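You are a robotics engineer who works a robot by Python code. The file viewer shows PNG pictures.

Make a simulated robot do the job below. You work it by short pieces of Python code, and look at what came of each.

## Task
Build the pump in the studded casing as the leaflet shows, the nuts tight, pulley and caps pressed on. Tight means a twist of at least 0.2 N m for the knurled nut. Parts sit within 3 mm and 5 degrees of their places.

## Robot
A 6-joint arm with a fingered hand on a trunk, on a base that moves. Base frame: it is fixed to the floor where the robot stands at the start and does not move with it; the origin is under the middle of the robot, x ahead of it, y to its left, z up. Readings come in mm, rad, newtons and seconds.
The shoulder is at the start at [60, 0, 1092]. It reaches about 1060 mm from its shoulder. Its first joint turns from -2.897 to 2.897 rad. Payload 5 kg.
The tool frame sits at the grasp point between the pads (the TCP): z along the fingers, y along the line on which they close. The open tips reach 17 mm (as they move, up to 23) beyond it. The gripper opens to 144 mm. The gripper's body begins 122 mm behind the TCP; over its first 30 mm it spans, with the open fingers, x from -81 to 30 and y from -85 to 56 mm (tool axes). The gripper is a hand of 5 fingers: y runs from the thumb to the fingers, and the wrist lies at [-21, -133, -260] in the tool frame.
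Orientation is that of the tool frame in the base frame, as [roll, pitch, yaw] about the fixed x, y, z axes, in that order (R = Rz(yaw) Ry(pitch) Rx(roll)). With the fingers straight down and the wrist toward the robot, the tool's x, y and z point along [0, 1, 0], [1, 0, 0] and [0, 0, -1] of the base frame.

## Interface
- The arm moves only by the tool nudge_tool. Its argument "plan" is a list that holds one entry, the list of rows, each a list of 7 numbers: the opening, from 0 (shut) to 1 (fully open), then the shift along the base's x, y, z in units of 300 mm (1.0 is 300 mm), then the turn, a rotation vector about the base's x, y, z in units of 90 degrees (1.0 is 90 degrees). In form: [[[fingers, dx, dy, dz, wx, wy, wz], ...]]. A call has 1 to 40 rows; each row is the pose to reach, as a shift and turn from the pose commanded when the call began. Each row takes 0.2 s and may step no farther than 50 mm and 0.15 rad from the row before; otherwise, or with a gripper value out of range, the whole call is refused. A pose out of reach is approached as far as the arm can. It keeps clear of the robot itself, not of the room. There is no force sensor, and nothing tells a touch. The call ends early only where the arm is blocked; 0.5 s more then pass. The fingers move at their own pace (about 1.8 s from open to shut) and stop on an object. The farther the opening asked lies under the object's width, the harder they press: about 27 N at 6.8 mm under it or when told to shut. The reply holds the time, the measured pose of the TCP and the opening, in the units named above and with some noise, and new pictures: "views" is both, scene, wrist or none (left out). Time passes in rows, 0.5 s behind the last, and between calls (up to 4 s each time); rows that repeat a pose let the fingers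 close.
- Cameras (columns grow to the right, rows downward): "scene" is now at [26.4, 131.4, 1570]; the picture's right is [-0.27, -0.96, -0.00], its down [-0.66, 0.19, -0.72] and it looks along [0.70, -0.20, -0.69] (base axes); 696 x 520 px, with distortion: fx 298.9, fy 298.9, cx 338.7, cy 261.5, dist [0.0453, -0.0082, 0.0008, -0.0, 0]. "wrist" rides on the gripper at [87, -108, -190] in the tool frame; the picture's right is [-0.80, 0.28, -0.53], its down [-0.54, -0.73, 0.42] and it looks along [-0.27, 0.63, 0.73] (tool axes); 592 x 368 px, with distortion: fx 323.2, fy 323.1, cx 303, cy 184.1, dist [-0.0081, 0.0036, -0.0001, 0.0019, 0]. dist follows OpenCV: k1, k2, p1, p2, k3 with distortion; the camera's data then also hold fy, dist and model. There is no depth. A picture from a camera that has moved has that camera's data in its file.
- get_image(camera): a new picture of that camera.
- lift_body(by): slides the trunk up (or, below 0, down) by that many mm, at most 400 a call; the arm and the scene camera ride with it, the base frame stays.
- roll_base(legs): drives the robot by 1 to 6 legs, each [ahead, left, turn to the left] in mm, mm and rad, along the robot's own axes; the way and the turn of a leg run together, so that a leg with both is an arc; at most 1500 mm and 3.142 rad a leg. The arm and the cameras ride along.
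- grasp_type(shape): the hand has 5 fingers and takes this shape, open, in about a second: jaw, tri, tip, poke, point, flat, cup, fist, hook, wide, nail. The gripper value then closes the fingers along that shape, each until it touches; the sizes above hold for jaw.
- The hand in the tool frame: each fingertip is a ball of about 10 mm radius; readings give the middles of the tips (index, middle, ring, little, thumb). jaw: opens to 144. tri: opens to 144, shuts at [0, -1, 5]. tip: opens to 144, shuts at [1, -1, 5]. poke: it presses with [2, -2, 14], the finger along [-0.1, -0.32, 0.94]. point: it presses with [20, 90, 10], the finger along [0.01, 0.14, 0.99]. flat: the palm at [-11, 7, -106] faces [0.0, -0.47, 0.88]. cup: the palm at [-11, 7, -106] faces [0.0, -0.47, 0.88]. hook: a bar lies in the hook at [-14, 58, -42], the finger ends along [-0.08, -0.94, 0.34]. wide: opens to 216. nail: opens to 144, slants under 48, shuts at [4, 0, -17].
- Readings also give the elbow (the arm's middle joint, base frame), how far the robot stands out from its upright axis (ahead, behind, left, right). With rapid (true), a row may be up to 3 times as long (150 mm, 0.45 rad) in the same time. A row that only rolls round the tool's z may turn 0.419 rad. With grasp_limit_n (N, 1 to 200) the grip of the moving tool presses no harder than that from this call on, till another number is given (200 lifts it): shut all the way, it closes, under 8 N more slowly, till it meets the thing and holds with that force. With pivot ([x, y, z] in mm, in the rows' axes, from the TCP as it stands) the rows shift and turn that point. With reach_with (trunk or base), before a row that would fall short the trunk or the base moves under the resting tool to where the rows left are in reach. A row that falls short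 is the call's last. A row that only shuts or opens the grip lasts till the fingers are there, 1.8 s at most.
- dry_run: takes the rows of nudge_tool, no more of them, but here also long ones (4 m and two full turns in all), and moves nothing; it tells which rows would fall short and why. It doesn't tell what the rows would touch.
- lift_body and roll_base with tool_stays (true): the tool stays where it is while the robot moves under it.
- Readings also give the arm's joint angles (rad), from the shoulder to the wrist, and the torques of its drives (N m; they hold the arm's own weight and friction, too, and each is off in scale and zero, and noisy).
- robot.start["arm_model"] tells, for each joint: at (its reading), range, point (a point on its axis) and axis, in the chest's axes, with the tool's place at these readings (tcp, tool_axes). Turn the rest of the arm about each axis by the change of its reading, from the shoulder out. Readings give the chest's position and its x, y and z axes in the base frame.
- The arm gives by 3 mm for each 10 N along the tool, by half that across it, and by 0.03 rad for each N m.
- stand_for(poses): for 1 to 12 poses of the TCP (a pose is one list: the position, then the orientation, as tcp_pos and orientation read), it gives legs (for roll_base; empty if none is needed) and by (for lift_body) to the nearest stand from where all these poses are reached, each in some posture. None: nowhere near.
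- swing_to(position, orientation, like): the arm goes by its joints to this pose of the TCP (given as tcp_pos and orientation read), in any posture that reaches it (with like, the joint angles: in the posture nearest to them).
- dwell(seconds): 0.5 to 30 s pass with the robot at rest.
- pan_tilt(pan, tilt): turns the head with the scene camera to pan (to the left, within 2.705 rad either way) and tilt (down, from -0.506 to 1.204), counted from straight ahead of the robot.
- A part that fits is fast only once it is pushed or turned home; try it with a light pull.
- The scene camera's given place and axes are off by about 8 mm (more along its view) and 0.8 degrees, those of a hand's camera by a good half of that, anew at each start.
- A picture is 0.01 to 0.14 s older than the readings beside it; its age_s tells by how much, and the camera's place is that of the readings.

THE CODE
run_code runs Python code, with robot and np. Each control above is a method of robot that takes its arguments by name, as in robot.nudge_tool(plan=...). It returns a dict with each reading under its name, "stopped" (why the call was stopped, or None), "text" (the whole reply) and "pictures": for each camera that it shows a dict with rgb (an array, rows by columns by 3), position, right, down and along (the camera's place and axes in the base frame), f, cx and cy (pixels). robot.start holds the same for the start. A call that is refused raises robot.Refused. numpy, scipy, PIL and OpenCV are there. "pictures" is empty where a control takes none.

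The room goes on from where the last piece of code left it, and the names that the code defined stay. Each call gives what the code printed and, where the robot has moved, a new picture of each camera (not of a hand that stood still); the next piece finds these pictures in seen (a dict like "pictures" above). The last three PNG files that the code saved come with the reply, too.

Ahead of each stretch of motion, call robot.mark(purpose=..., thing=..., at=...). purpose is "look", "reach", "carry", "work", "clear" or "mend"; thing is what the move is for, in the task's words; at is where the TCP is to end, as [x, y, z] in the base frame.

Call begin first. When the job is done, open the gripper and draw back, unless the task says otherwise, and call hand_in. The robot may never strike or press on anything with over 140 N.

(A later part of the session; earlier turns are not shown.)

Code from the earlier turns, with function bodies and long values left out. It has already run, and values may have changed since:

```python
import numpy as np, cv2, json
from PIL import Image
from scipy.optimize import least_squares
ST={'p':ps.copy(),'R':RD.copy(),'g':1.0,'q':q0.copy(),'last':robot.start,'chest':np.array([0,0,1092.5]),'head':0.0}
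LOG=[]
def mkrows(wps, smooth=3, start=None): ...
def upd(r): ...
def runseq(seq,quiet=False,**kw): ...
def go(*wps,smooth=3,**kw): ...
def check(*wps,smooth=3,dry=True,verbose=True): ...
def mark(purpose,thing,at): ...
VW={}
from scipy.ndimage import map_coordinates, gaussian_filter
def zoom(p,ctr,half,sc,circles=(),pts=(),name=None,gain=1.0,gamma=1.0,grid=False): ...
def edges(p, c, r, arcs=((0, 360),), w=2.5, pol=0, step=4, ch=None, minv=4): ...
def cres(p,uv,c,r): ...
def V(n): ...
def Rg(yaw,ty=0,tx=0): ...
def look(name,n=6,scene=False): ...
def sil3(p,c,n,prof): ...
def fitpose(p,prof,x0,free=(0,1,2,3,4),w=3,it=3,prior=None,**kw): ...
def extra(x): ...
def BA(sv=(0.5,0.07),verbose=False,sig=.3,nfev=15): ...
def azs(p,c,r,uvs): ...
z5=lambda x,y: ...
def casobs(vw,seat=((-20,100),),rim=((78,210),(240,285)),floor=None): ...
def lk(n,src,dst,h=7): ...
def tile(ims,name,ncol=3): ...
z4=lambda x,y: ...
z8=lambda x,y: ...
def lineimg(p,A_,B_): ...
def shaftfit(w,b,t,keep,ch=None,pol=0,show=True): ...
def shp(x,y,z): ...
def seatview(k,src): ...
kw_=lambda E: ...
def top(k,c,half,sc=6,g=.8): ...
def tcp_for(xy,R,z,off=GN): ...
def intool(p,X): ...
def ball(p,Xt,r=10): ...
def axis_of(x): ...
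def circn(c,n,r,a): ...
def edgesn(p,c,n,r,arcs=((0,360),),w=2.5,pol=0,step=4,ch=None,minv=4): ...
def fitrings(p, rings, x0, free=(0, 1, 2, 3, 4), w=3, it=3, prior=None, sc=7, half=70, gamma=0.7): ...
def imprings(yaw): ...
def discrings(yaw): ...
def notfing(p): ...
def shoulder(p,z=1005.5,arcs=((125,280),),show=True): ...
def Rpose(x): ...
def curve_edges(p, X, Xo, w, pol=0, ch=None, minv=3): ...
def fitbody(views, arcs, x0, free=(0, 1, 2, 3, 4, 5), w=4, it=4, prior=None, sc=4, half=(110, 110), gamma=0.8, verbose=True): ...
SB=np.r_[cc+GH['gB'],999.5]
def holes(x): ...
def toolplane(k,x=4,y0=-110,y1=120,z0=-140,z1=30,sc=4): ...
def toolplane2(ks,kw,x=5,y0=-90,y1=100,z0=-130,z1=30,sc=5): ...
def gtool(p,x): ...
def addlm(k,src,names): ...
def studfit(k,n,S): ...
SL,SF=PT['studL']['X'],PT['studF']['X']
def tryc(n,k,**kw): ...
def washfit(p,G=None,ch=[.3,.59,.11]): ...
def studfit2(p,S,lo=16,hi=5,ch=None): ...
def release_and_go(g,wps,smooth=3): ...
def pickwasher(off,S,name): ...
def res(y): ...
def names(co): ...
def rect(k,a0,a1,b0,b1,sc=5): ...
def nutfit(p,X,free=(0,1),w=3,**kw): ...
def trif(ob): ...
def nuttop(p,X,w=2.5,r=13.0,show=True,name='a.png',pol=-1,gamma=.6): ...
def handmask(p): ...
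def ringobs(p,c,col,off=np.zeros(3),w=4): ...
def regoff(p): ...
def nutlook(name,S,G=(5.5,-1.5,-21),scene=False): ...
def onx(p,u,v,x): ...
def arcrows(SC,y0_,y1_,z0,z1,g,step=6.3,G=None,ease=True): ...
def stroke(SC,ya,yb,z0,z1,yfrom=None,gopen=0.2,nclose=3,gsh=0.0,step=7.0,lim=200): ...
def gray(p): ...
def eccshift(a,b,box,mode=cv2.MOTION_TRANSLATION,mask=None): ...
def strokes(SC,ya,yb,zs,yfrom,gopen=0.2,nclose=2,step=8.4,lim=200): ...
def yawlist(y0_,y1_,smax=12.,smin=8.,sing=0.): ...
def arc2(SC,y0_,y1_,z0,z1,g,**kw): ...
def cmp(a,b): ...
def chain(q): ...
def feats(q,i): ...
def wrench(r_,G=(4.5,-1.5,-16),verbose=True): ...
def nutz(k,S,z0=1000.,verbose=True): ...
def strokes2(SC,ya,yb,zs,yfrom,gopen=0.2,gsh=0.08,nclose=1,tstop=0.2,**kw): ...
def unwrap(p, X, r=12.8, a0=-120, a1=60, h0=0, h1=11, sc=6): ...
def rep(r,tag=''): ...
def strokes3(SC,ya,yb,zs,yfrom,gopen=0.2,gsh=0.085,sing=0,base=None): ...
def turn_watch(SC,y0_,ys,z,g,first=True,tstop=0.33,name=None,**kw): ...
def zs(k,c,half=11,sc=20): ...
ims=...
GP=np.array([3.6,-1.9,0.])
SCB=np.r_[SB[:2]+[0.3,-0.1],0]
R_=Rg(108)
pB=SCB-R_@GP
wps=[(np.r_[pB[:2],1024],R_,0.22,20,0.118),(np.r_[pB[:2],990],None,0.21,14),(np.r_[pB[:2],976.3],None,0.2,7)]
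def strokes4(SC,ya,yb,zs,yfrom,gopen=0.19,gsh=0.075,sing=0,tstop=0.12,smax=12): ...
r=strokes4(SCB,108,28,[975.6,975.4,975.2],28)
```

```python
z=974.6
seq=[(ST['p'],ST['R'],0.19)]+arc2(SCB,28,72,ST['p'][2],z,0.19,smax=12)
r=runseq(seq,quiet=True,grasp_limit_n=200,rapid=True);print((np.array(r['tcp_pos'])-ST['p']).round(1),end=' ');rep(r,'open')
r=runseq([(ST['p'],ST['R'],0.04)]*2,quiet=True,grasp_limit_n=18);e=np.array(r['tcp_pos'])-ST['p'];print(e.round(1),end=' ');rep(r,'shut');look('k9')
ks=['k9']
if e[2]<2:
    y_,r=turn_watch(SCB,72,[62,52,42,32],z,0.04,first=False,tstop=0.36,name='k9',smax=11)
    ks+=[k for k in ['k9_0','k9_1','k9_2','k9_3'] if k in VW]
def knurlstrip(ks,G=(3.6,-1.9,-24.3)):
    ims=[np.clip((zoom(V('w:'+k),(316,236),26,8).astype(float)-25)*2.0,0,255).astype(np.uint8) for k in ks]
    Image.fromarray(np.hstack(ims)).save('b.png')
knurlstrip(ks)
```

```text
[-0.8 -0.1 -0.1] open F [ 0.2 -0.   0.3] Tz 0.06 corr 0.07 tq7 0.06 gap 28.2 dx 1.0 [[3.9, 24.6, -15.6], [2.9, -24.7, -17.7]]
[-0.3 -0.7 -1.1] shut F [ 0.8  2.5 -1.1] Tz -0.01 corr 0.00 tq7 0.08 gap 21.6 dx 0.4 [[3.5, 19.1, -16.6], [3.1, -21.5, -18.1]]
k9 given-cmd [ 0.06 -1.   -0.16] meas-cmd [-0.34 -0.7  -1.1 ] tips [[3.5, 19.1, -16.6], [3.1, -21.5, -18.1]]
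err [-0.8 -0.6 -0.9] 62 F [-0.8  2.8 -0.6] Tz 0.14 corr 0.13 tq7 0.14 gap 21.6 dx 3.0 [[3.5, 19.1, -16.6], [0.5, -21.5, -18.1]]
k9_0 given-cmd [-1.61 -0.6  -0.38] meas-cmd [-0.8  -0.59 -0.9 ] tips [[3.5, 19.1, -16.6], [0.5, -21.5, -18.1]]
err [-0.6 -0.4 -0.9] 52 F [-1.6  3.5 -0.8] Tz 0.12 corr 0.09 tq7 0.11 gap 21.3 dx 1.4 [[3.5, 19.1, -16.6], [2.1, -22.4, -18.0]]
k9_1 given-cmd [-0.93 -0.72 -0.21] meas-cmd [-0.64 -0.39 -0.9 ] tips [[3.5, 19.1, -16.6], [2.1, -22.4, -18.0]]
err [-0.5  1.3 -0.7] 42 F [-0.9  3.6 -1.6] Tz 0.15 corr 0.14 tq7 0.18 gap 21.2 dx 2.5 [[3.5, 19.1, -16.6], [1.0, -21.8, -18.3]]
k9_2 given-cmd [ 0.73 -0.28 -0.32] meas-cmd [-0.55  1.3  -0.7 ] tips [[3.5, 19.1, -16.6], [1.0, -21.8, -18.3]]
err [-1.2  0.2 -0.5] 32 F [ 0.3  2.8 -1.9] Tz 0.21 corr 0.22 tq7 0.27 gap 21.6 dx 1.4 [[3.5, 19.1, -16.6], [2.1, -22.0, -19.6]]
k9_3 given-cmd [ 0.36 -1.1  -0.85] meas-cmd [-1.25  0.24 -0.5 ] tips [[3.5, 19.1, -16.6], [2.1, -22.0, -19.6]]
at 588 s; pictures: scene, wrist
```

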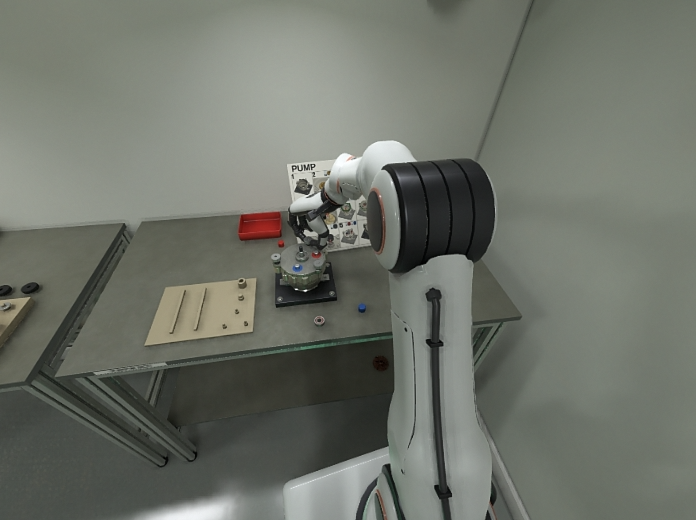

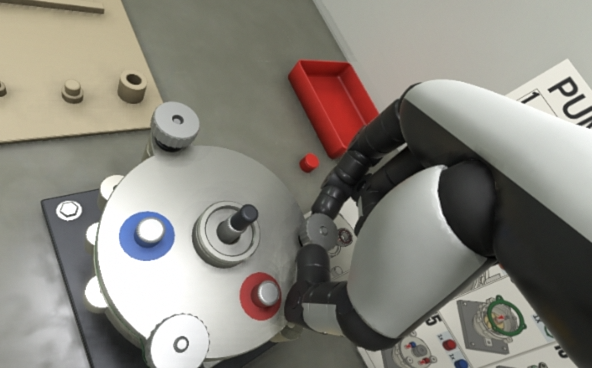

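```python
print(ks)
ims=[np.clip((zoom(V('w:'+k),(316,236),26,7).astype(float)-25)*2.0,0,255).astype(np.uint8) for k in ks]
Image.fromarray(np.hstack(ims)).save('c.png')
ims=[]
for k in ks:
    w_=V('w:'+k);X=nuttop(w_,w_['tp']+w_['tR']@np.array([3.2,-1.9,-24.5]),pol=0,show=False,r=12.7);u_=unwrap(w_,X,a0=-80,a1=60,sc=7).astype(float);ims.append(np.clip((u_-40)*3,0,255).astype(np.uint8))
Image.fromarray(np.vstack(ims)).save('d.png')
```

```text
['k9', 'k9_0', 'k9_1', 'k9_2', 'k9_3']
nut [726.27  19.97 998.56] tool [  3.75  -0.1  -24.5 ] 44 0.23
nut [725.15  18.62 998.59] tool [  3.78  -1.65 -24.5 ] 43 0.44
nut [725.36  18.47 998.65] tool [  3.78  -1.84 -24.5 ] 45 0.49
nut [725.94  19.8  998.7 ] tool [  4.04  -1.48 -24.5 ] 45 0.53
nut [725.21  18.72 998.62] tool [  3.93  -2.01 -24.5 ] 37 0.35
at 588 s; pictures: c.png, d.png
```

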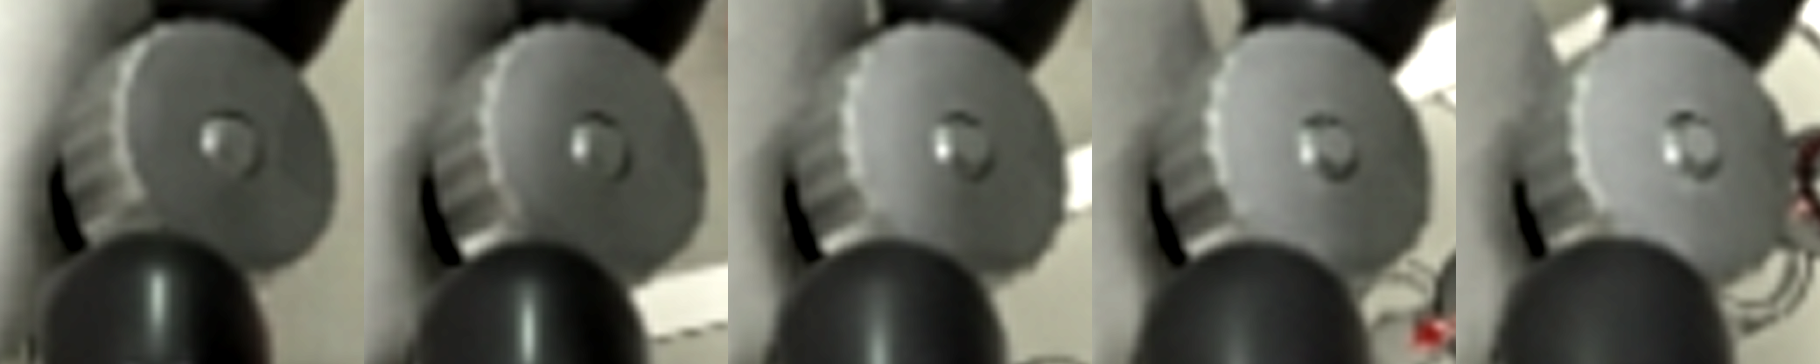

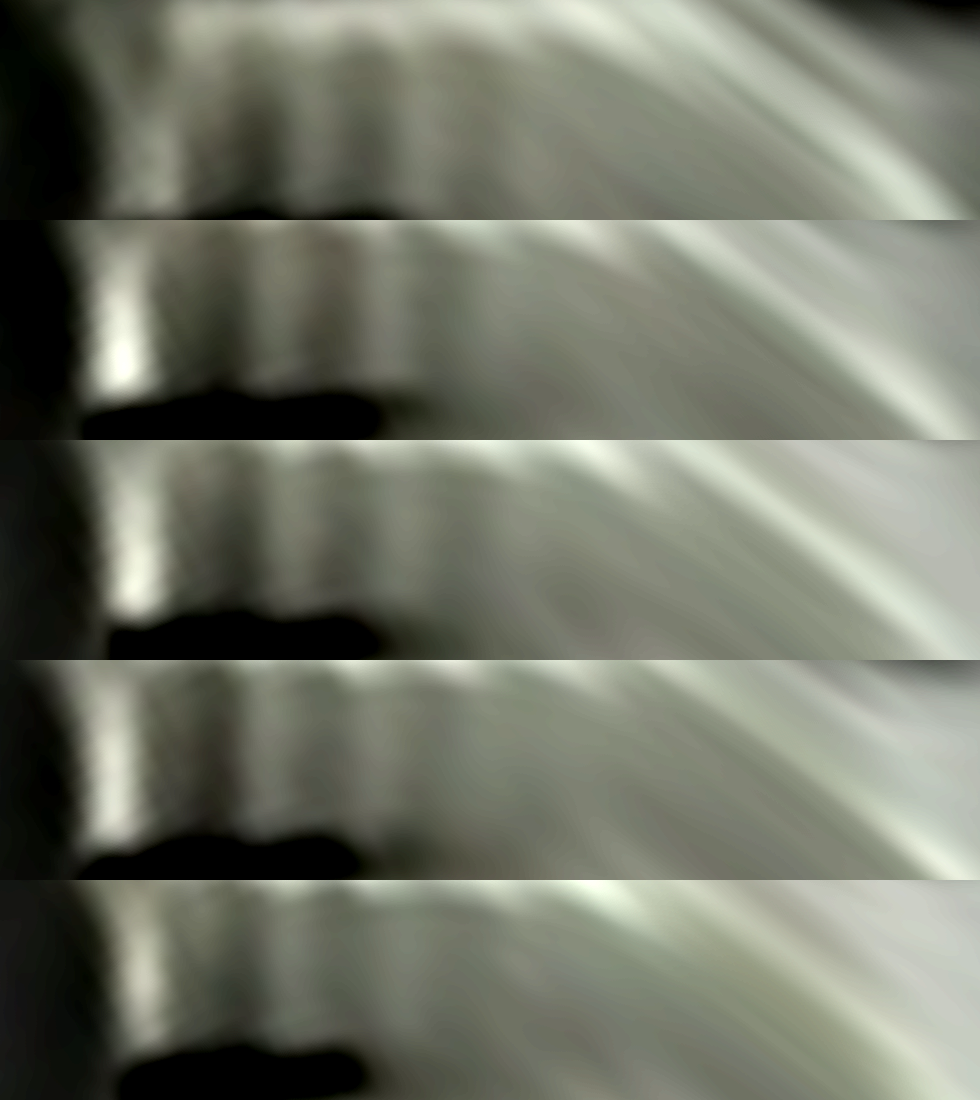

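```python
def tighten(SC,yfrom,ya,ys,z,lim,name,tstop=0.36,sing=0):
    seq=[(ST['p'],ST['R'],0.19)]+arc2(SC,yfrom,ya,ST['p'][2],z,0.19,smax=12,sing=sing)
    r=runseq(seq,quiet=True,grasp_limit_n=200,rapid=True);print((np.array(r['tcp_pos'])-ST['p']).round(1),end=' ');rep(r,'open')
    r=runseq([(ST['p'],ST['R'],0.04)]*2,quiet=True,grasp_limit_n=lim);e=np.array(r['tcp_pos'])-ST['p'];print(e.round(1),end=' ');rep(r,'shut');look(name)
    y_=ya
    if e[2]<2: y_,r=turn_watch(SC,ya,ys,z,0.04,first=False,tstop=tstop,name=name,smax=11,sing=sing)
    ks=[k for k in VW if k==name or k.startswith(name+'_')]
    ims=[np.clip((zoom(V('w:'+k),(316,236),26,7).astype(float)-25)*2.0,0,255).astype(np.uint8) for k in ks]
    Image.fromarray(np.hstack(ims)).save(name+'.png')
    return y_,r
y_,r=tighten(SCB,32,77,[57,42,32],974.6,22,'k10')
```

```text
[-0.2 -0.6  0.1] open F [0.8 0.7 0.7] Tz 0.05 corr 0.07 tq7 0.08 gap 27.1 dx 2.2 [[4.2, 22.2, -17.1], [2.0, -26.0, -19.7]]
[-0.6 -2.2 -1.2] shut F [ 0.6  2.3 -0.7] Tz 0.00 corr 0.01 tq7 0.08 gap 21.5 dx 1.8 [[4.1, 18.7, -16.9], [2.3, -22.0, -17.0]]
k10 given-cmd [ 0.03 -0.53 -2.1 ] meas-cmd [-0.56 -2.25 -1.2 ] tips [[4.1, 18.7, -16.9], [2.3, -22.0, -17.0]]
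err [-1.3  1.1 -1. ] 57 F [-4.   4.8  1.2] Tz 0.15 corr 0.08 tq7 0.03 gap 19.9 dx 4.4 [[4.1, 18.7, -16.9], [-0.3, -22.2, -18.5]]
k10_0 given-cmd [-0.72  0.74 -0.07] meas-cmd [-1.28  1.06 -1.  ] tips [[4.1, 18.7, -16.9], [-0.3, -22.2, -18.5]]
err [-1.   1.6 -1.1] 42 F [-3.   4.3  0.6] Tz 0.24 corr 0.19 tq7 0.14 gap 19.9 dx 4.4 [[4.1, 18.7, -16.9], [-0.3, -22.2, -18.5]]
k10_1 given-cmd [-1.3  -0.22 -1.39] meas-cmd [-1.05  1.6  -1.1 ] tips [[4.1, 18.7, -16.9], [-0.3, -22.2, -18.5]]
err [-2.2  0.9 -1.4] 32 F [-2.3  4.   0.2] Tz 0.24 corr 0.20 tq7 0.17 gap 19.7 dx 3.2 [[4.1, 18.7, -16.9], [0.9, -21.9, -18.4]]
k10_2 given-cmd [-0.48  2.05 -0.66] meas-cmd [-2.25  0.94 -1.4 ] tips [[4.1, 18.7, -16.9], [0.9, -21.9, -18.4]]
at 594 s; pictures: scene, wrist, k10.png
```

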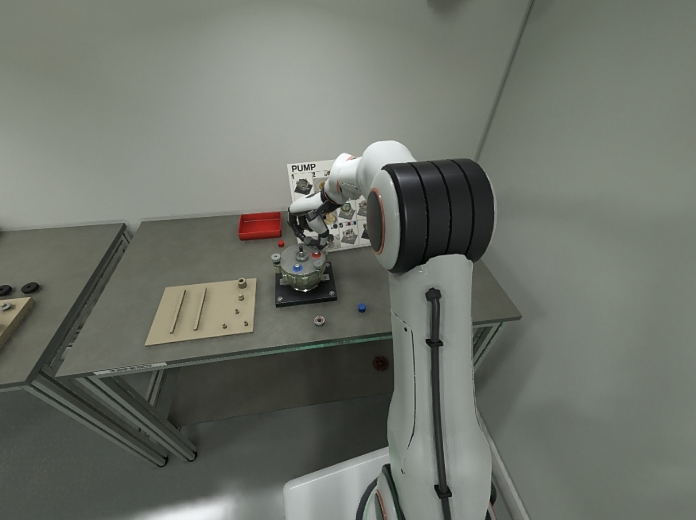

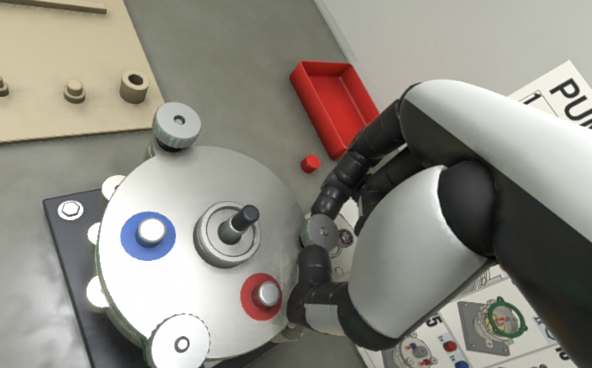

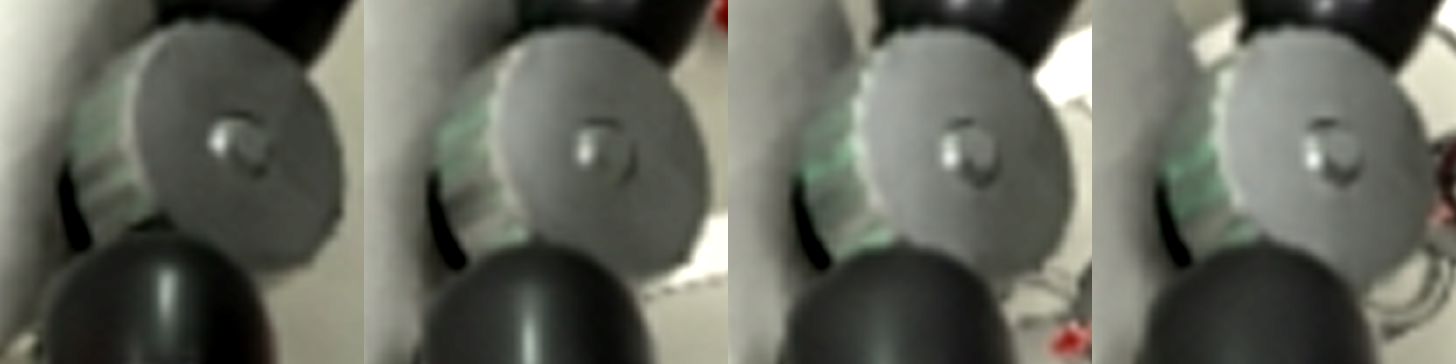

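```python
GP=np.array([3.4,-0.9,0.])
y_,r=tighten(SCB,32,104,[72,52,42,32],974.7,24,'k11',tstop=0.38)
```

```text
[ 0.2 -0.2 -1.2] open F [1.6 1.5 3.3] Tz 0.02 corr 0.05 tq7 0.07 gap 27.2 dx 1.6 [[3.0, 23.0, -16.7], [1.4, -26.1, -17.7]]
[-0.3 -1.  -1.3] shut F [1.1 2.8 0.7] Tz -0.01 corr 0.01 tq7 0.07 gap 22.2 dx 1.1 [[3.9, 19.9, -16.5], [2.8, -22.2, -17.7]]
k11 given-cmd [-0.39 -0.19 -0.2 ] meas-cmd [-0.31 -1.   -1.3 ] tips [[3.9, 19.9, -16.5], [2.8, -22.2, -17.7]]
err [-0.7  0.7 -0.7] 72 F [ 0.1  1.6 -0.4] Tz 0.09 corr 0.09 tq7 0.11 gap 20.4 dx 5.3 [[4.5, 19.2, -16.3], [-0.8, -20.5, -17.9]]
k11_0 given-cmd [-0.45  0.42 -0.38] meas-cmd [-0.74  0.69 -0.7 ] tips [[4.5, 19.2, -16.3], [-0.8, -20.5, -17.9]]
err [ 0.1  0.7 -0.7] 52 F [ 0.8 -1.  -0.4] Tz 0.22 corr 0.24 tq7 0.2 gap 20.7 dx 4.2 [[4.5, 19.2, -16.3], [0.3, -20.6, -19.2]]
k11_1 given-cmd [-1.1   0.25 -0.71] meas-cmd [ 0.14  0.68 -0.7 ] tips [[4.5, 19.2, -16.3], [0.3, -20.6, -19.2]]
err [ 0.   0.5 -1.1] 42 F [ 0.   1.6 -0.5] Tz 0.25 corr 0.25 tq7 0.24 gap 20.3 dx 3.6 [[4.5, 19.2, -16.3], [0.9, -21.4, -17.7]]
k11_2 given-cmd [0.13 0.47 0.36] meas-cmd [ 0.03  0.52 -1.1 ] tips [[4.5, 19.2, -16.3], [0.9, -21.4, -17.7]]
err [-2.4  0.2 -0.3] 32 F [ 0.7  2.7 -0.1] Tz 0.21 corr 0.22 tq7 0.25 gap 20.2 dx 3.5 [[4.6, 19.4, -16.4], [1.1, -20.9, -18.4]]
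k11_3 given-cmd [-0.15  0.95 -0.31] meas-cmd [-2.39  0.2  -0.3 ] tips [[4.6, 19.4, -16.4], [1.1, -20.9, -18.4]]
at 602 s; pictures: scene, wrist, k11.png
```

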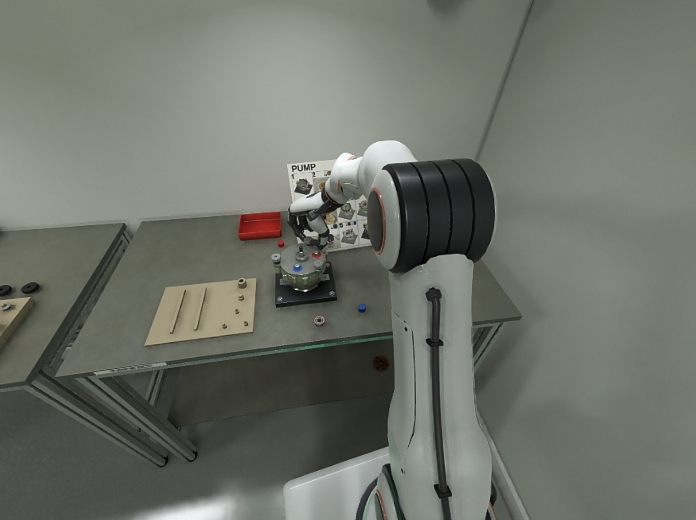

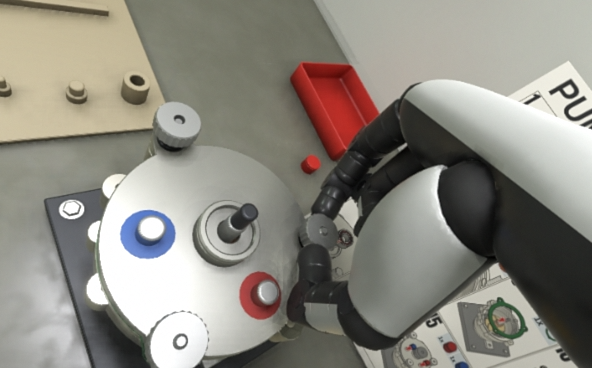

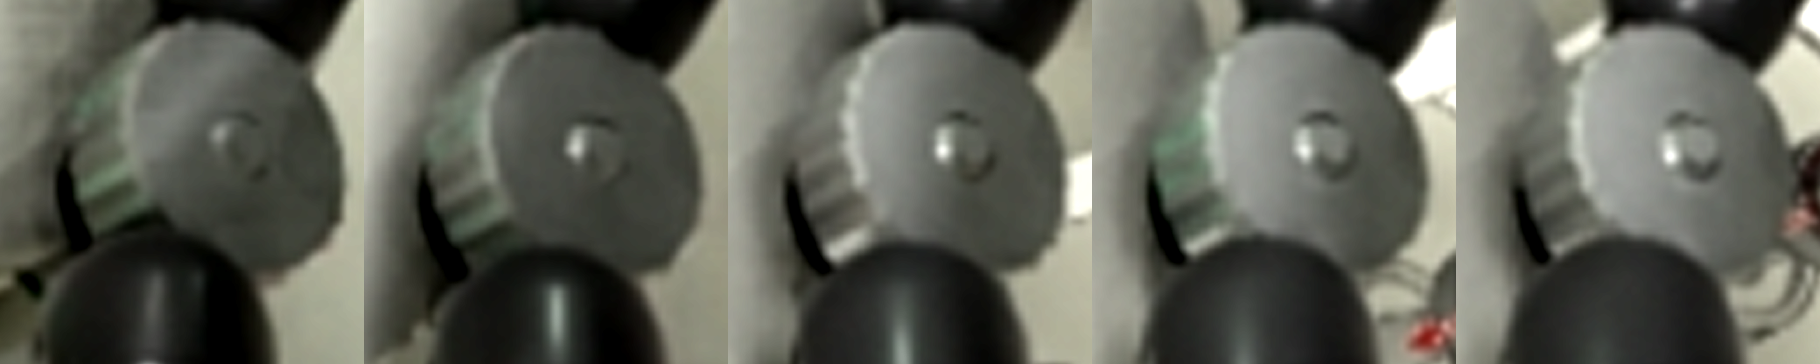

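```python
def knurl(ks,name='d.png',G=(3.6,-1.5,-24.5)):
    ims=[]
    for k in ks:
        w_=V('w:'+k);X=w_['tp']+w_['tR']@np.array(G)
        # centre from the right-hand silhouette and the stud
        for i in range(3):
            E=edges(w_,X,12.7,w=3 if i==0 else 1.5,pol=0);E=E[notfing(w_)(E)]
            s_=least_squares(lambda y:cres(w_,E,np.array([y[0],y[1],X[2]]),12.7),X[:2],loss='cauchy',f_scale=.5);X=np.r_[s_.x,X[2]]
        u_=unwrap(w_,X,a0=-75,a1=25,h0=0,h1=10,sc=7).astype(float)[::2];g_=u_.mean(2)[25:75].mean(0);a_=np.arange(-75,25,1/7)[:len(g_)]
        d=g_-gaussian_filter(g_,50);m=(a_>-52)&(a_<-7);ph_=np.degrees(np.angle((d[m]*np.exp(-1j*np.radians(a_[m])*24)).sum()))/24
        print(k,'yaw',round(np.degrees(np.arctan2(w_['cR'][1,1],w_['cR'][0,1]))),'nut',intool(w_,X).round(1),'phase %.1f'%ph_)
        lo,hi=np.percentile(u_[:,150:],2),np.percentile(u_[:,150:],98);ims.append(np.clip((u_-lo)/(hi-lo)*255,0,255).astype(np.uint8))
    Image.fromarray(np.vstack(ims)).save(name)
knurl(['k9_1','k9_2','k9_3','k10','k10_0','k10_1','k10_2','k11','k11_0','k11_1','k11_2','k11_3'],'e.png')
```

```text
k9_1 yaw 52 nut [  3.8  -1.7 -24.5] phase -6.2
k9_2 yaw 42 nut [  3.9  -1.4 -24.5] phase -3.9
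k9_3 yaw 32 nut [  3.9  -1.9 -24.5] phase -6.5
k10 yaw 77 nut [  2.8   0.3 -24.5] phase -3.9
k10_0 yaw 57 nut [  2.6  -0.8 -24.5] phase 4.6
k10_1 yaw 42 nut [  2.8  -1.  -24.5] phase -2.3
k10_2 yaw 32 nut [  3.1  -1.6 -24.5] phase -3.3
k11 yaw 104 nut [  3.    0.1 -24.5] phase -6.2
k11_0 yaw 72 nut [  3.5  -0.7 -24.5] phase -5.0
k11_1 yaw 52 nut [  3.7  -1.3 -24.5] phase -3.1
k11_2 yaw 42 nut [  4.2  -0.9 -24.5] phase -3.8
k11_3 yaw 32 nut [  3.9  -1.8 -24.5] phase -2.7
at 602 s; pictures: e.png
```

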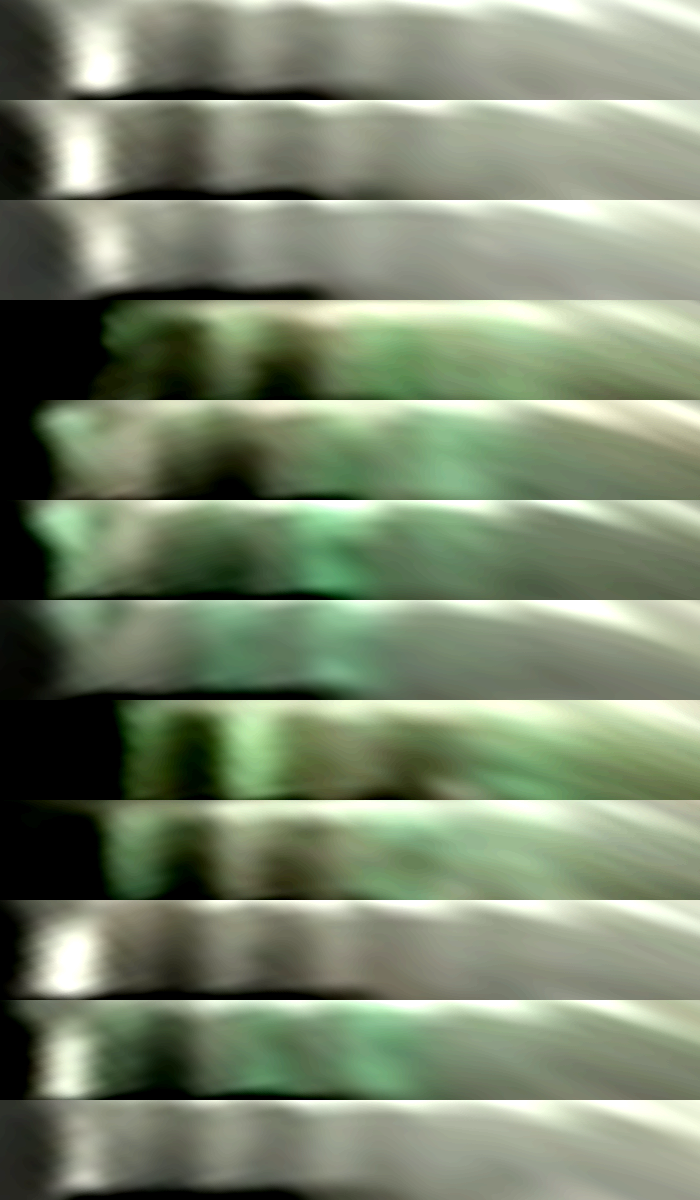

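```python
GP=np.array([3.5,-1.1,0.])
y_,r=tighten(SCB,32,104,[52,42,32],974.7,25,'k12',tstop=0.38)
knurl(['k12','k12_0','k12_1','k12_2'][:1+[52,42,32].index(y_)+1],'e.png')
```

```text
[ 1.7 -0.   0.1] open F [1.8 1.  2.4] Tz -0.00 corr 0.03 tq7 0.05 gap 28.4 dx -0.4 [[3.4, 24.2, -16.1], [3.8, -25.8, -17.3]]
[-0.5 -0.1 -0.1] shut F [1.9 3.5 0.9] Tz -0.09 corr -0.06 tq7 0.05 gap 21.9 dx 0.5 [[3.5, 18.6, -16.7], [3.0, -22.0, -18.1]]
k12 given-cmd [ 0.81 -0.69 -0.38] meas-cmd [-0.46 -0.12 -0.1 ] tips [[3.5, 18.6, -16.7], [3.0, -22.0, -18.1]]
err [ 1.9 -1.2 -0.8] 52 F [11.1 -5.7 -5. ] Tz -0.15 corr 0.05 tq7 0.29 gap 20.2 dx 7.4 [[5.5, 19.1, -17.6], [-1.9, -21.0, -18.8]]
k12_0 given-cmd [ 2.44 -1.35 -0.18] meas-cmd [ 1.94 -1.22 -0.8 ] tips [[5.5, 19.1, -17.6], [-1.9, -21.0, -18.8]]
err [ 3.7 -1.9 -0.7] 42 F [14.5 -7.9 -8.7] Tz -0.10 corr 0.16 tq7 0.48 gap 19.3 dx 5.9 [[5.5, 19.1, -17.6], [-0.4, -20.0, -19.3]]
k12_1 given-cmd [ 2.73 -2.56 -0.91] meas-cmd [ 3.71 -1.94 -0.7 ] tips [[5.5, 19.1, -17.6], [-0.4, -20.0, -19.3]]
err [ 0.2 -1.9  1.2] 32 F [ 4.9 -2.3 -3.4] Tz 0.06 corr 0.15 tq7 0.25 gap 19.7 dx 2.7 [[5.2, 19.6, -16.2], [2.5, -21.1, -19.0]]
k12_2 given-cmd [ 0.85 -2.09 -0.98] meas-cmd [ 0.18 -1.92  1.2 ] tips [[5.2, 19.6, -16.2], [2.5, -21.1, -19.0]]
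k12 yaw 104 nut [  3.5  -0.8 -24.5] phase 3.5
k12_0 yaw 52 nut [  5.7  -1.8 -24.5] phase -0.3
k12_1 yaw 42 nut [  2.7  -4.5 -24.5] phase 1.3
k12_2 yaw 32 nut [  3.6  -3.3 -24.5] phase 0.4
at 610 s; pictures: scene, wrist, k12.png, e.png
```

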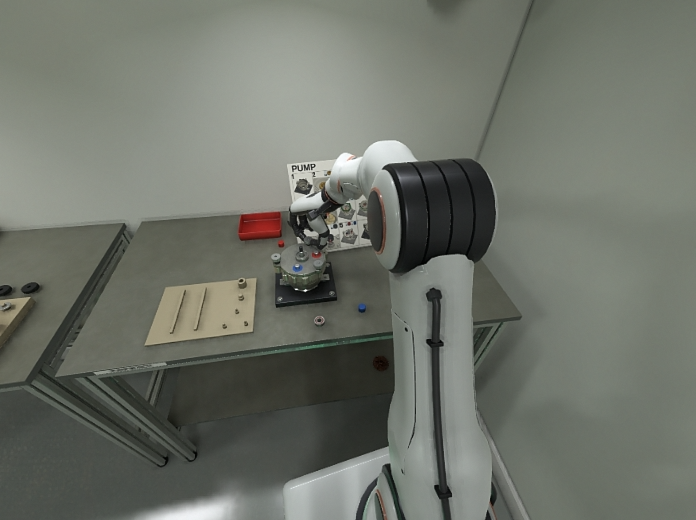

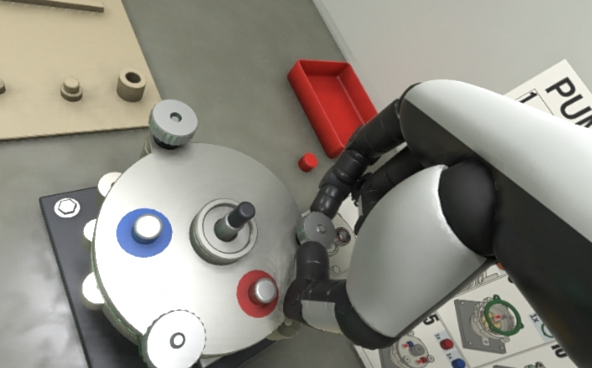

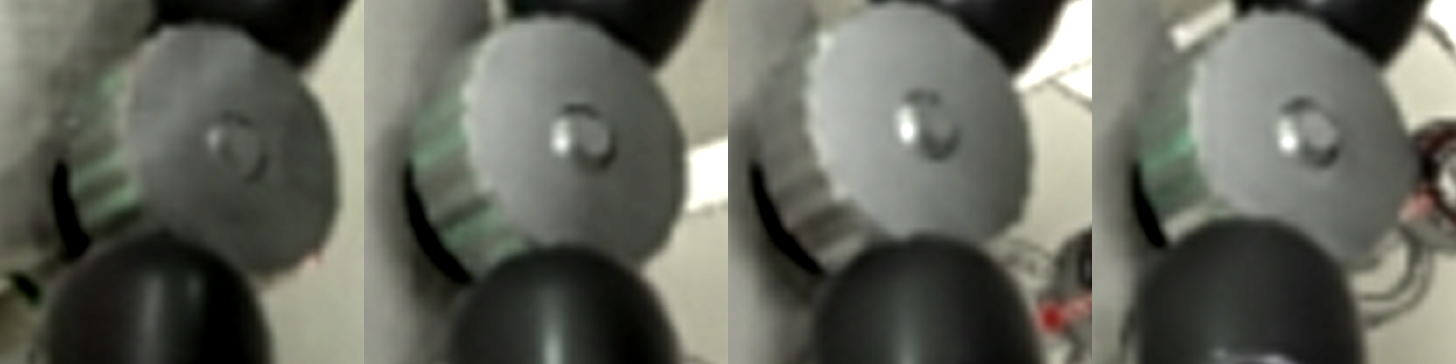

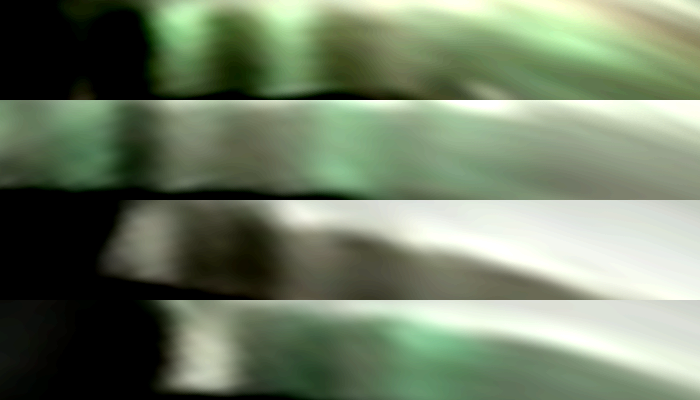

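```python
from scipy.ndimage import map_coordinates
def studc(k,ref='k11_2',c0=(323.6,232.9)):
    A=gray(V('w:'+ref))[225:241,316:332];B=gray(V('w:'+k));m=cv2.matchTemplate(B[215:251,306:342],A,cv2.TM_CCOEFF_NORMED);j,i=np.unravel_index(m.argmax(),m.shape)
    Wm=np.array([[1,0,306+i],[0,1,215+j]],np.float32)
    try: _,Wm=cv2.findTransformECC(A,B,Wm,cv2.MOTION_TRANSLATION,(3,100,1e-5),None,1)
    except Exception as e: pass
    return np.array(c0)+Wm[:,2]-[316,225]
ks=['k9_1','k9_2','k9_3','k10_0','k10_1','k10_2','k11_1','k11_2','k11_3','k12_0','k12_1','k12_2'];ims=[]
for k in ks:
    w_=V('w:'+k);c_=studc(k);sc=11;M_=np.array([[sc,0,300-c_[0]*sc],[0,sc,230-c_[1]*sc]],float)
    im=cv2.warpAffine(w_['rgb'],M_,(480,460),flags=cv2.INTER_CUBIC).astype(float);im=np.clip((im-35)*2.2,0,255).astype(np.uint8);im=np.ascontiguousarray(im)
    for y_ in range(30,460,50): cv2.line(im,(0,y_),(14,y_),(255,255,0),1)
    cv2.putText(im,k,(380,30),0,.8,(255,0,0),2);ims.append(im)
Image.fromarray(np.vstack([np.hstack(ims[i:i+3]) for i in range(0,12,3)])).save('e.png')
```

```text
at 610 s; pictures: e.png
```

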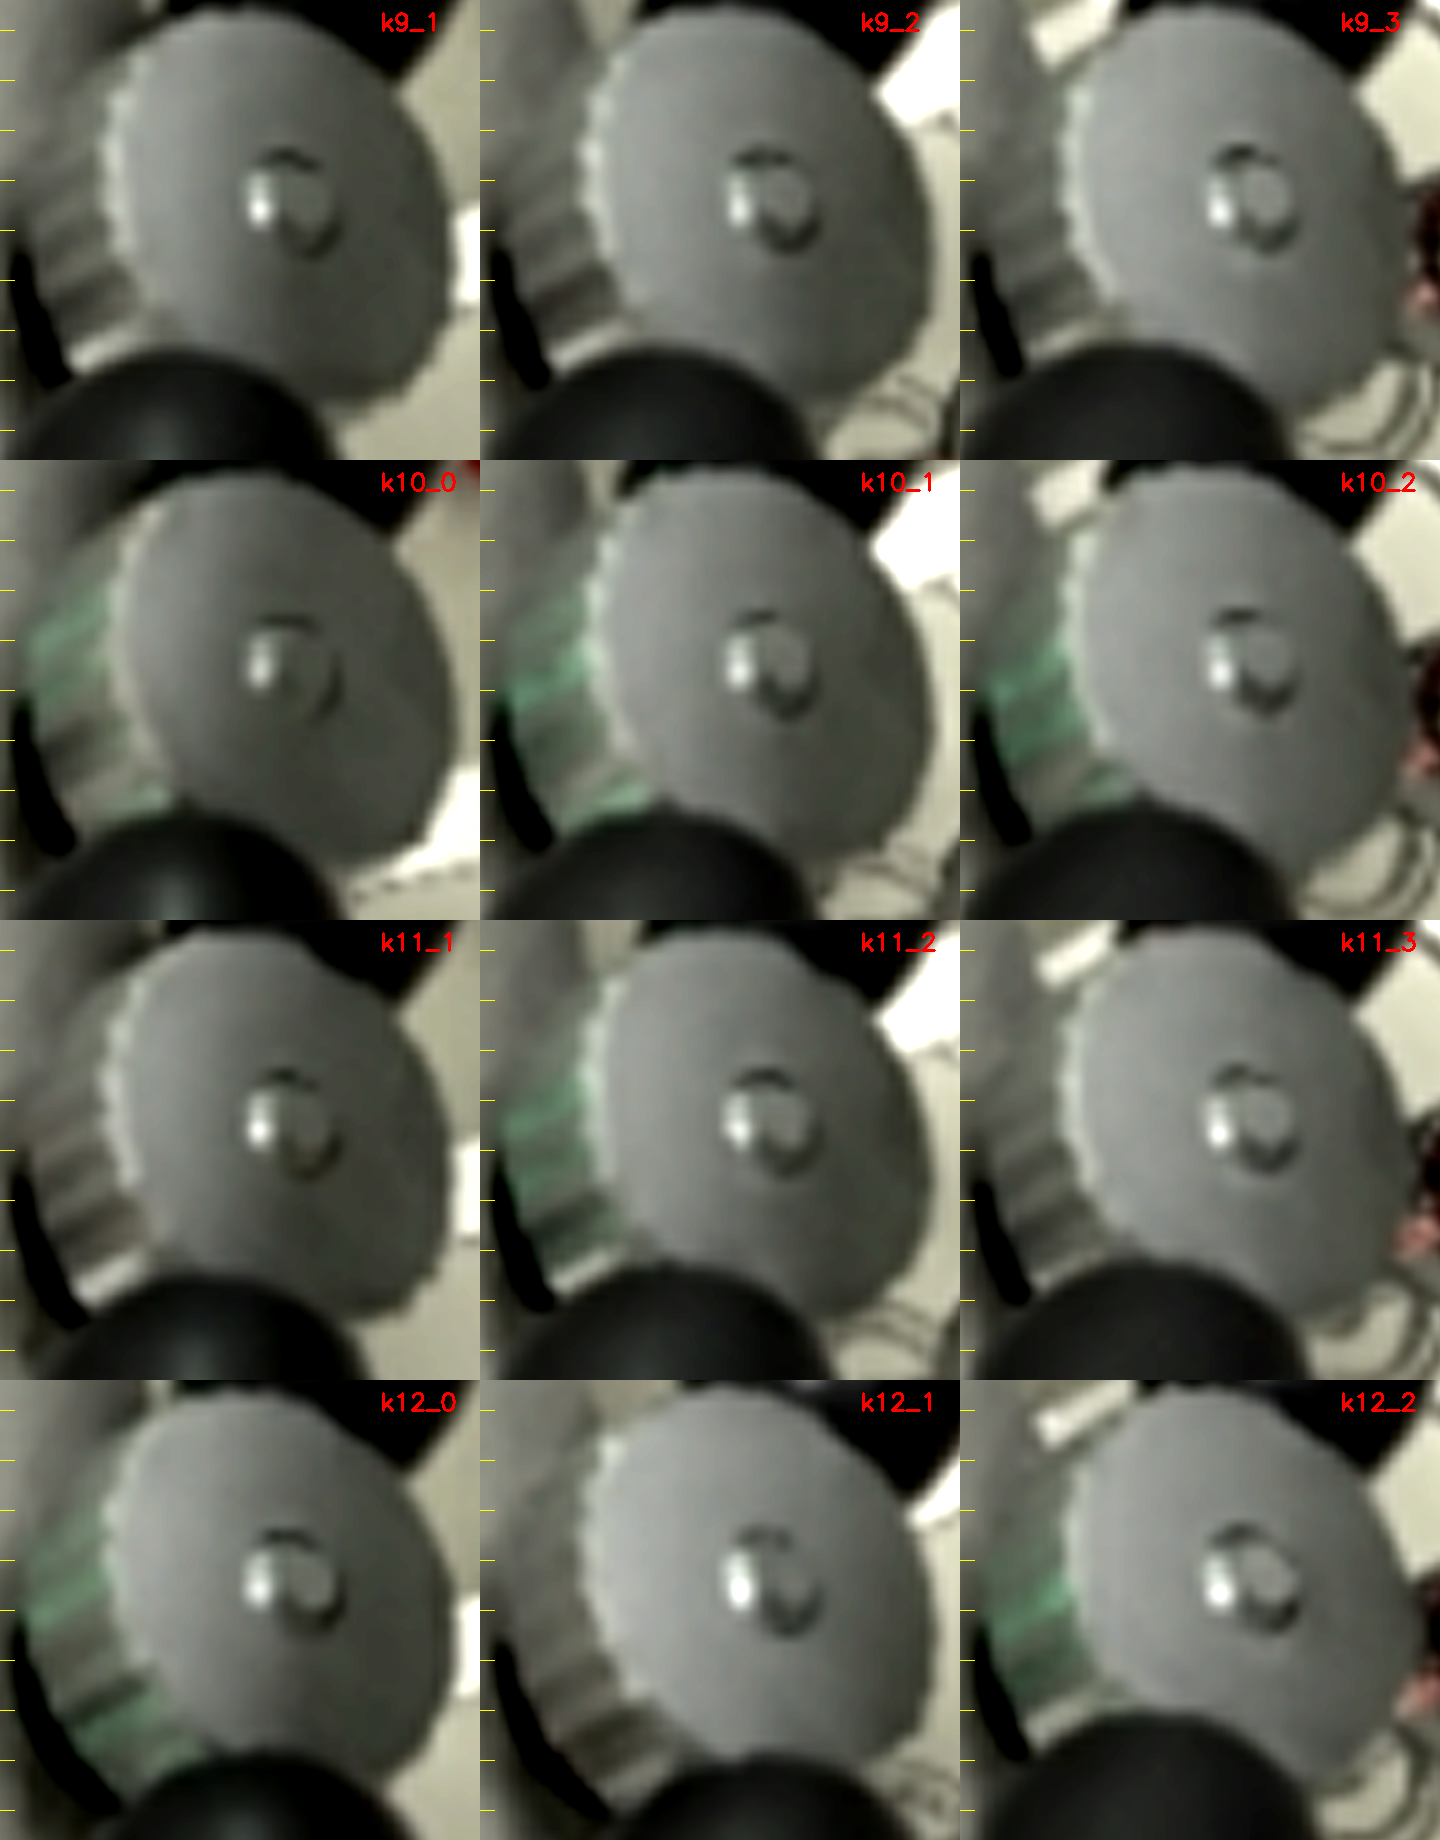

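```python
GP=np.array([3.6,-1.4,0.]);SCL=np.r_[SL[:2]+[0.3,-0.3],0]
p0=ST['p'].copy();R_=Rg(66);pL=SCL-R_@GP
wps=[(p0+[0,0,24],None,None,12),(np.r_[p0[:2]+[0,4],1020],Rg(34),None,20),([712,95,1024],Rg(45),None,35),(np.r_[pL[:2],1016],R_,0.2,30),(np.r_[pL[:2],998],R_,0.2,12),(np.r_[pL[:2],980],R_,0.19,7)]
Q=check(*wps,dry=False)
mark('clear','knurled nut',[p0[0],p0[1],1020])
seq=[(ST['p'],ST['R'],0.2)]+mkrows(wps,2,start=(ST['p'],ST['R'],0.2))
r=runseq(seq[:4],grasp_limit_n=200)
mark('reach','knurled nut',[pL[0],pL[1],980])
r=runseq(seq[4:]);rep(r,'open')
mark('work','knurled nut',[SCL[0],SCL[1],976])
r=runseq([(ST['p'],ST['R'],0.04)]*2+arc2(SCL,66,-70,980,979.7,0.04,smax=11,sing=10),rapid=True,grasp_limit_n=13);rep(r)
p,X=nutlook('m6',SL,G=(3.6,-1.5,-22))
```

```text
rows 17 maxerr 0.0 qend [ 0.02  0.47  0.    1.56  0.43  1.13 -1.87] min|q6| 0.78 maxdq [0.03 0.01 0.   0.02 0.02 0.08 0.14]
t 611.7 stop None tcp [ 728.7   16.2 1005.1] err [-0.02 -1.22  1.07] rerr [ 0.01 -0.24 -0.  ] gap 29.0 q [ 0.13  0.42  0.    1.58  0.41  0.83 -1.3 ] tq [  0.06 -25.46   0.09 -14.24   1.47  -0.72   0.07]
t 614.8 stop None tcp [675.7 121.  979.4] err [-0.66  1.06 -0.6 ] rerr [-0.16  0.14  0.07] gap 28.3 q [ 0.02  0.47  0.    1.57  0.43  1.13 -1.87] tq [  0.11 -25.81   0.44 -12.97   2.24   0.72  -0.03]
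open F [-0.4  0.5  0.6] Tz -0.02 corr -0.03 tq7 -0.03 gap 28.3 dx 0.0 [[2.8, 25.0, -16.2], [2.8, -25.9, -18.0]]
t 619.0 stop None tcp [668.8 117.4 980.2] err [-0.8  -0.18  0.5 ] rerr [0.   0.06 0.05] gap 19.6 q [-0.41  0.5   0.    1.52 -1.12  1.49  1.47] tq [ -0.04 -25.6    0.3  -12.52  -2.23  -0.48   0.04]
 F [ 0.3 -0.7  0.7] Tz 0.07 corr 0.08 tq7 0.04 gap 19.6 dx 0.8 [[3.4, 20.6, -16.0], [2.6, -21.7, -18.1]]
m6 given-cmd [-0.76  0.2   2.01] meas-cmd [-0.8  -0.18  0.5 ] tips [[3.4, 20.6, -16.0], [2.6, -21.7, -18.1]]
nut [ 671.79  119.85 1002.53] tool [  3.4   -1.19 -22.  ] 40 0.37
off None nut-stud [-0.42 -0.58  2.81]
at 619 s; pictures: scene, wrist, b.png
```

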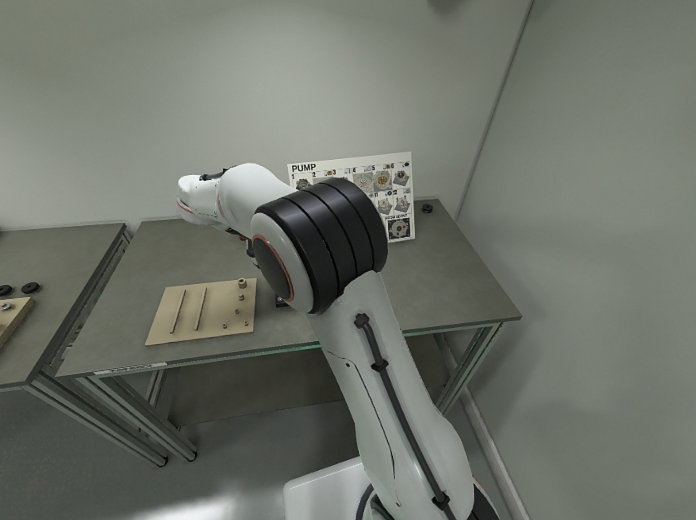

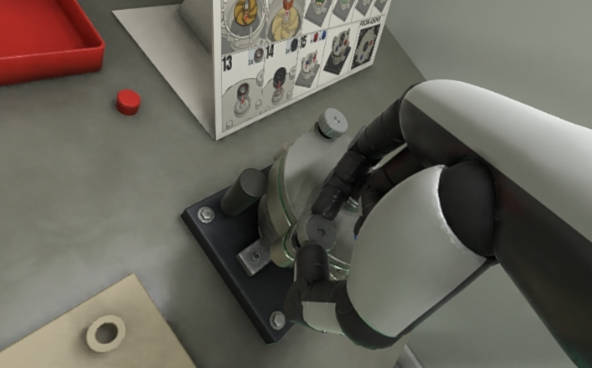

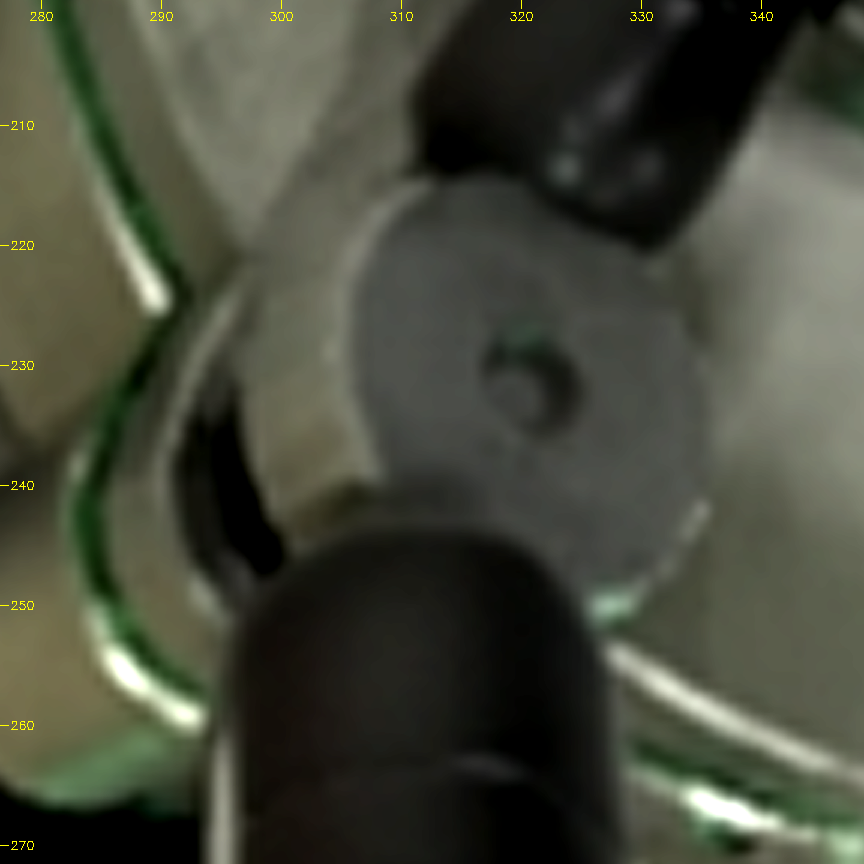

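```python
def strokes5(SC,ya,yb,zs,yfrom,lim=13,sing=0,tstop=0.2,smax=12):
    for z in zs:
        seq=[(ST['p'],ST['R'],0.19)]+arc2(SC,yfrom,ya,ST['p'][2],z+0.3,0.19,smax=smax+1,sing=sing)
        r=runseq(seq,quiet=True,grasp_limit_n=200,rapid=True);e0_=np.array(r['tcp_pos'])-ST['p'];w0=wrench(r,verbose=False)
        if r['stopped'] or e0_[2]>2: print('touch at the start',e0_,w0);break
        r=runseq([(ST['p'],ST['R'],0.04)]*2+arc2(SC,ya,yb,z+0.3,z,0.04,smax=smax,sing=sing),quiet=True,grasp_limit_n=lim,rapid=True);yfrom=yb;e=np.array(r['tcp_pos'])-ST['p']
        print(r['time'],'start dz',e0_[2].round(1),'err',e.round(1),end=' ');tz=rep(r);t_=np.array(r['fingertips'])
        if r['stopped'] or tz>tstop or t_[0,0]-t_[4,0]>4.5 or e[2]>2.2:break
    return r
r=strokes5(SCL,66,-70,[979.2,978.8,978.4,978.0,977.7],-70,sing=10)
p,X=nutlook('m7',SL,G=(3.6,-1.5,-22))
```

```text
627.2 start dz -1.1 err [-1.1  1.5 -0.5]  F [-1.2 -1.1 -0.6] Tz 0.03 corr 0.01 tq7 -0.03 gap 20.6 dx 1.3 [[3.9, 20.1, -17.0], [2.6, -21.9, -18.4]]
635.5 start dz -0.8 err [ 0.7  1.5 -0.6]  F [-1.  -0.2 -0.2] Tz -0.01 corr -0.03 tq7 -0.05 gap 21.3 dx 1.7 [[4.4, 19.9, -17.1], [2.7, -22.2, -18.3]]
643.8 start dz -0.3 err [ 0.7  1.1 -2. ]  F [-1.  -0.4 -0.1] Tz 0.04 corr 0.02 tq7 -0.03 gap 22.3 dx 1.7 [[3.1, 20.5, -17.6], [1.4, -21.5, -17.8]]
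651.9 start dz -1.0 err [-0.   0.9 -0.4]  F [-1.  -0.7 -0.8] Tz 0.04 corr 0.02 tq7 -0.01 gap 20.3 dx 0.9 [[4.0, 20.1, -16.0], [3.1, -22.3, -17.5]]
660.1 start dz -0.1 err [-0.8  1.6  0.5]  F [ 0.5 -0.1  1.2] Tz 0.04 corr 0.05 tq7 0.03 gap 20.9 dx 1.3 [[3.9, 19.6, -15.8], [2.6, -22.2, -17.6]]
m7 given-cmd [0.36 0.63 0.99] meas-cmd [-0.8   1.62  0.5 ] tips [[3.9, 19.6, -15.8], [2.6, -22.2, -17.6]]
nut [ 672.09  119.36 1000.23] tool [  2.89   0.19 -22.  ] 40 0.32
off None nut-stud [-0.11 -1.07  0.5 ]
at 660 s; pictures: scene, wrist, b.png
```

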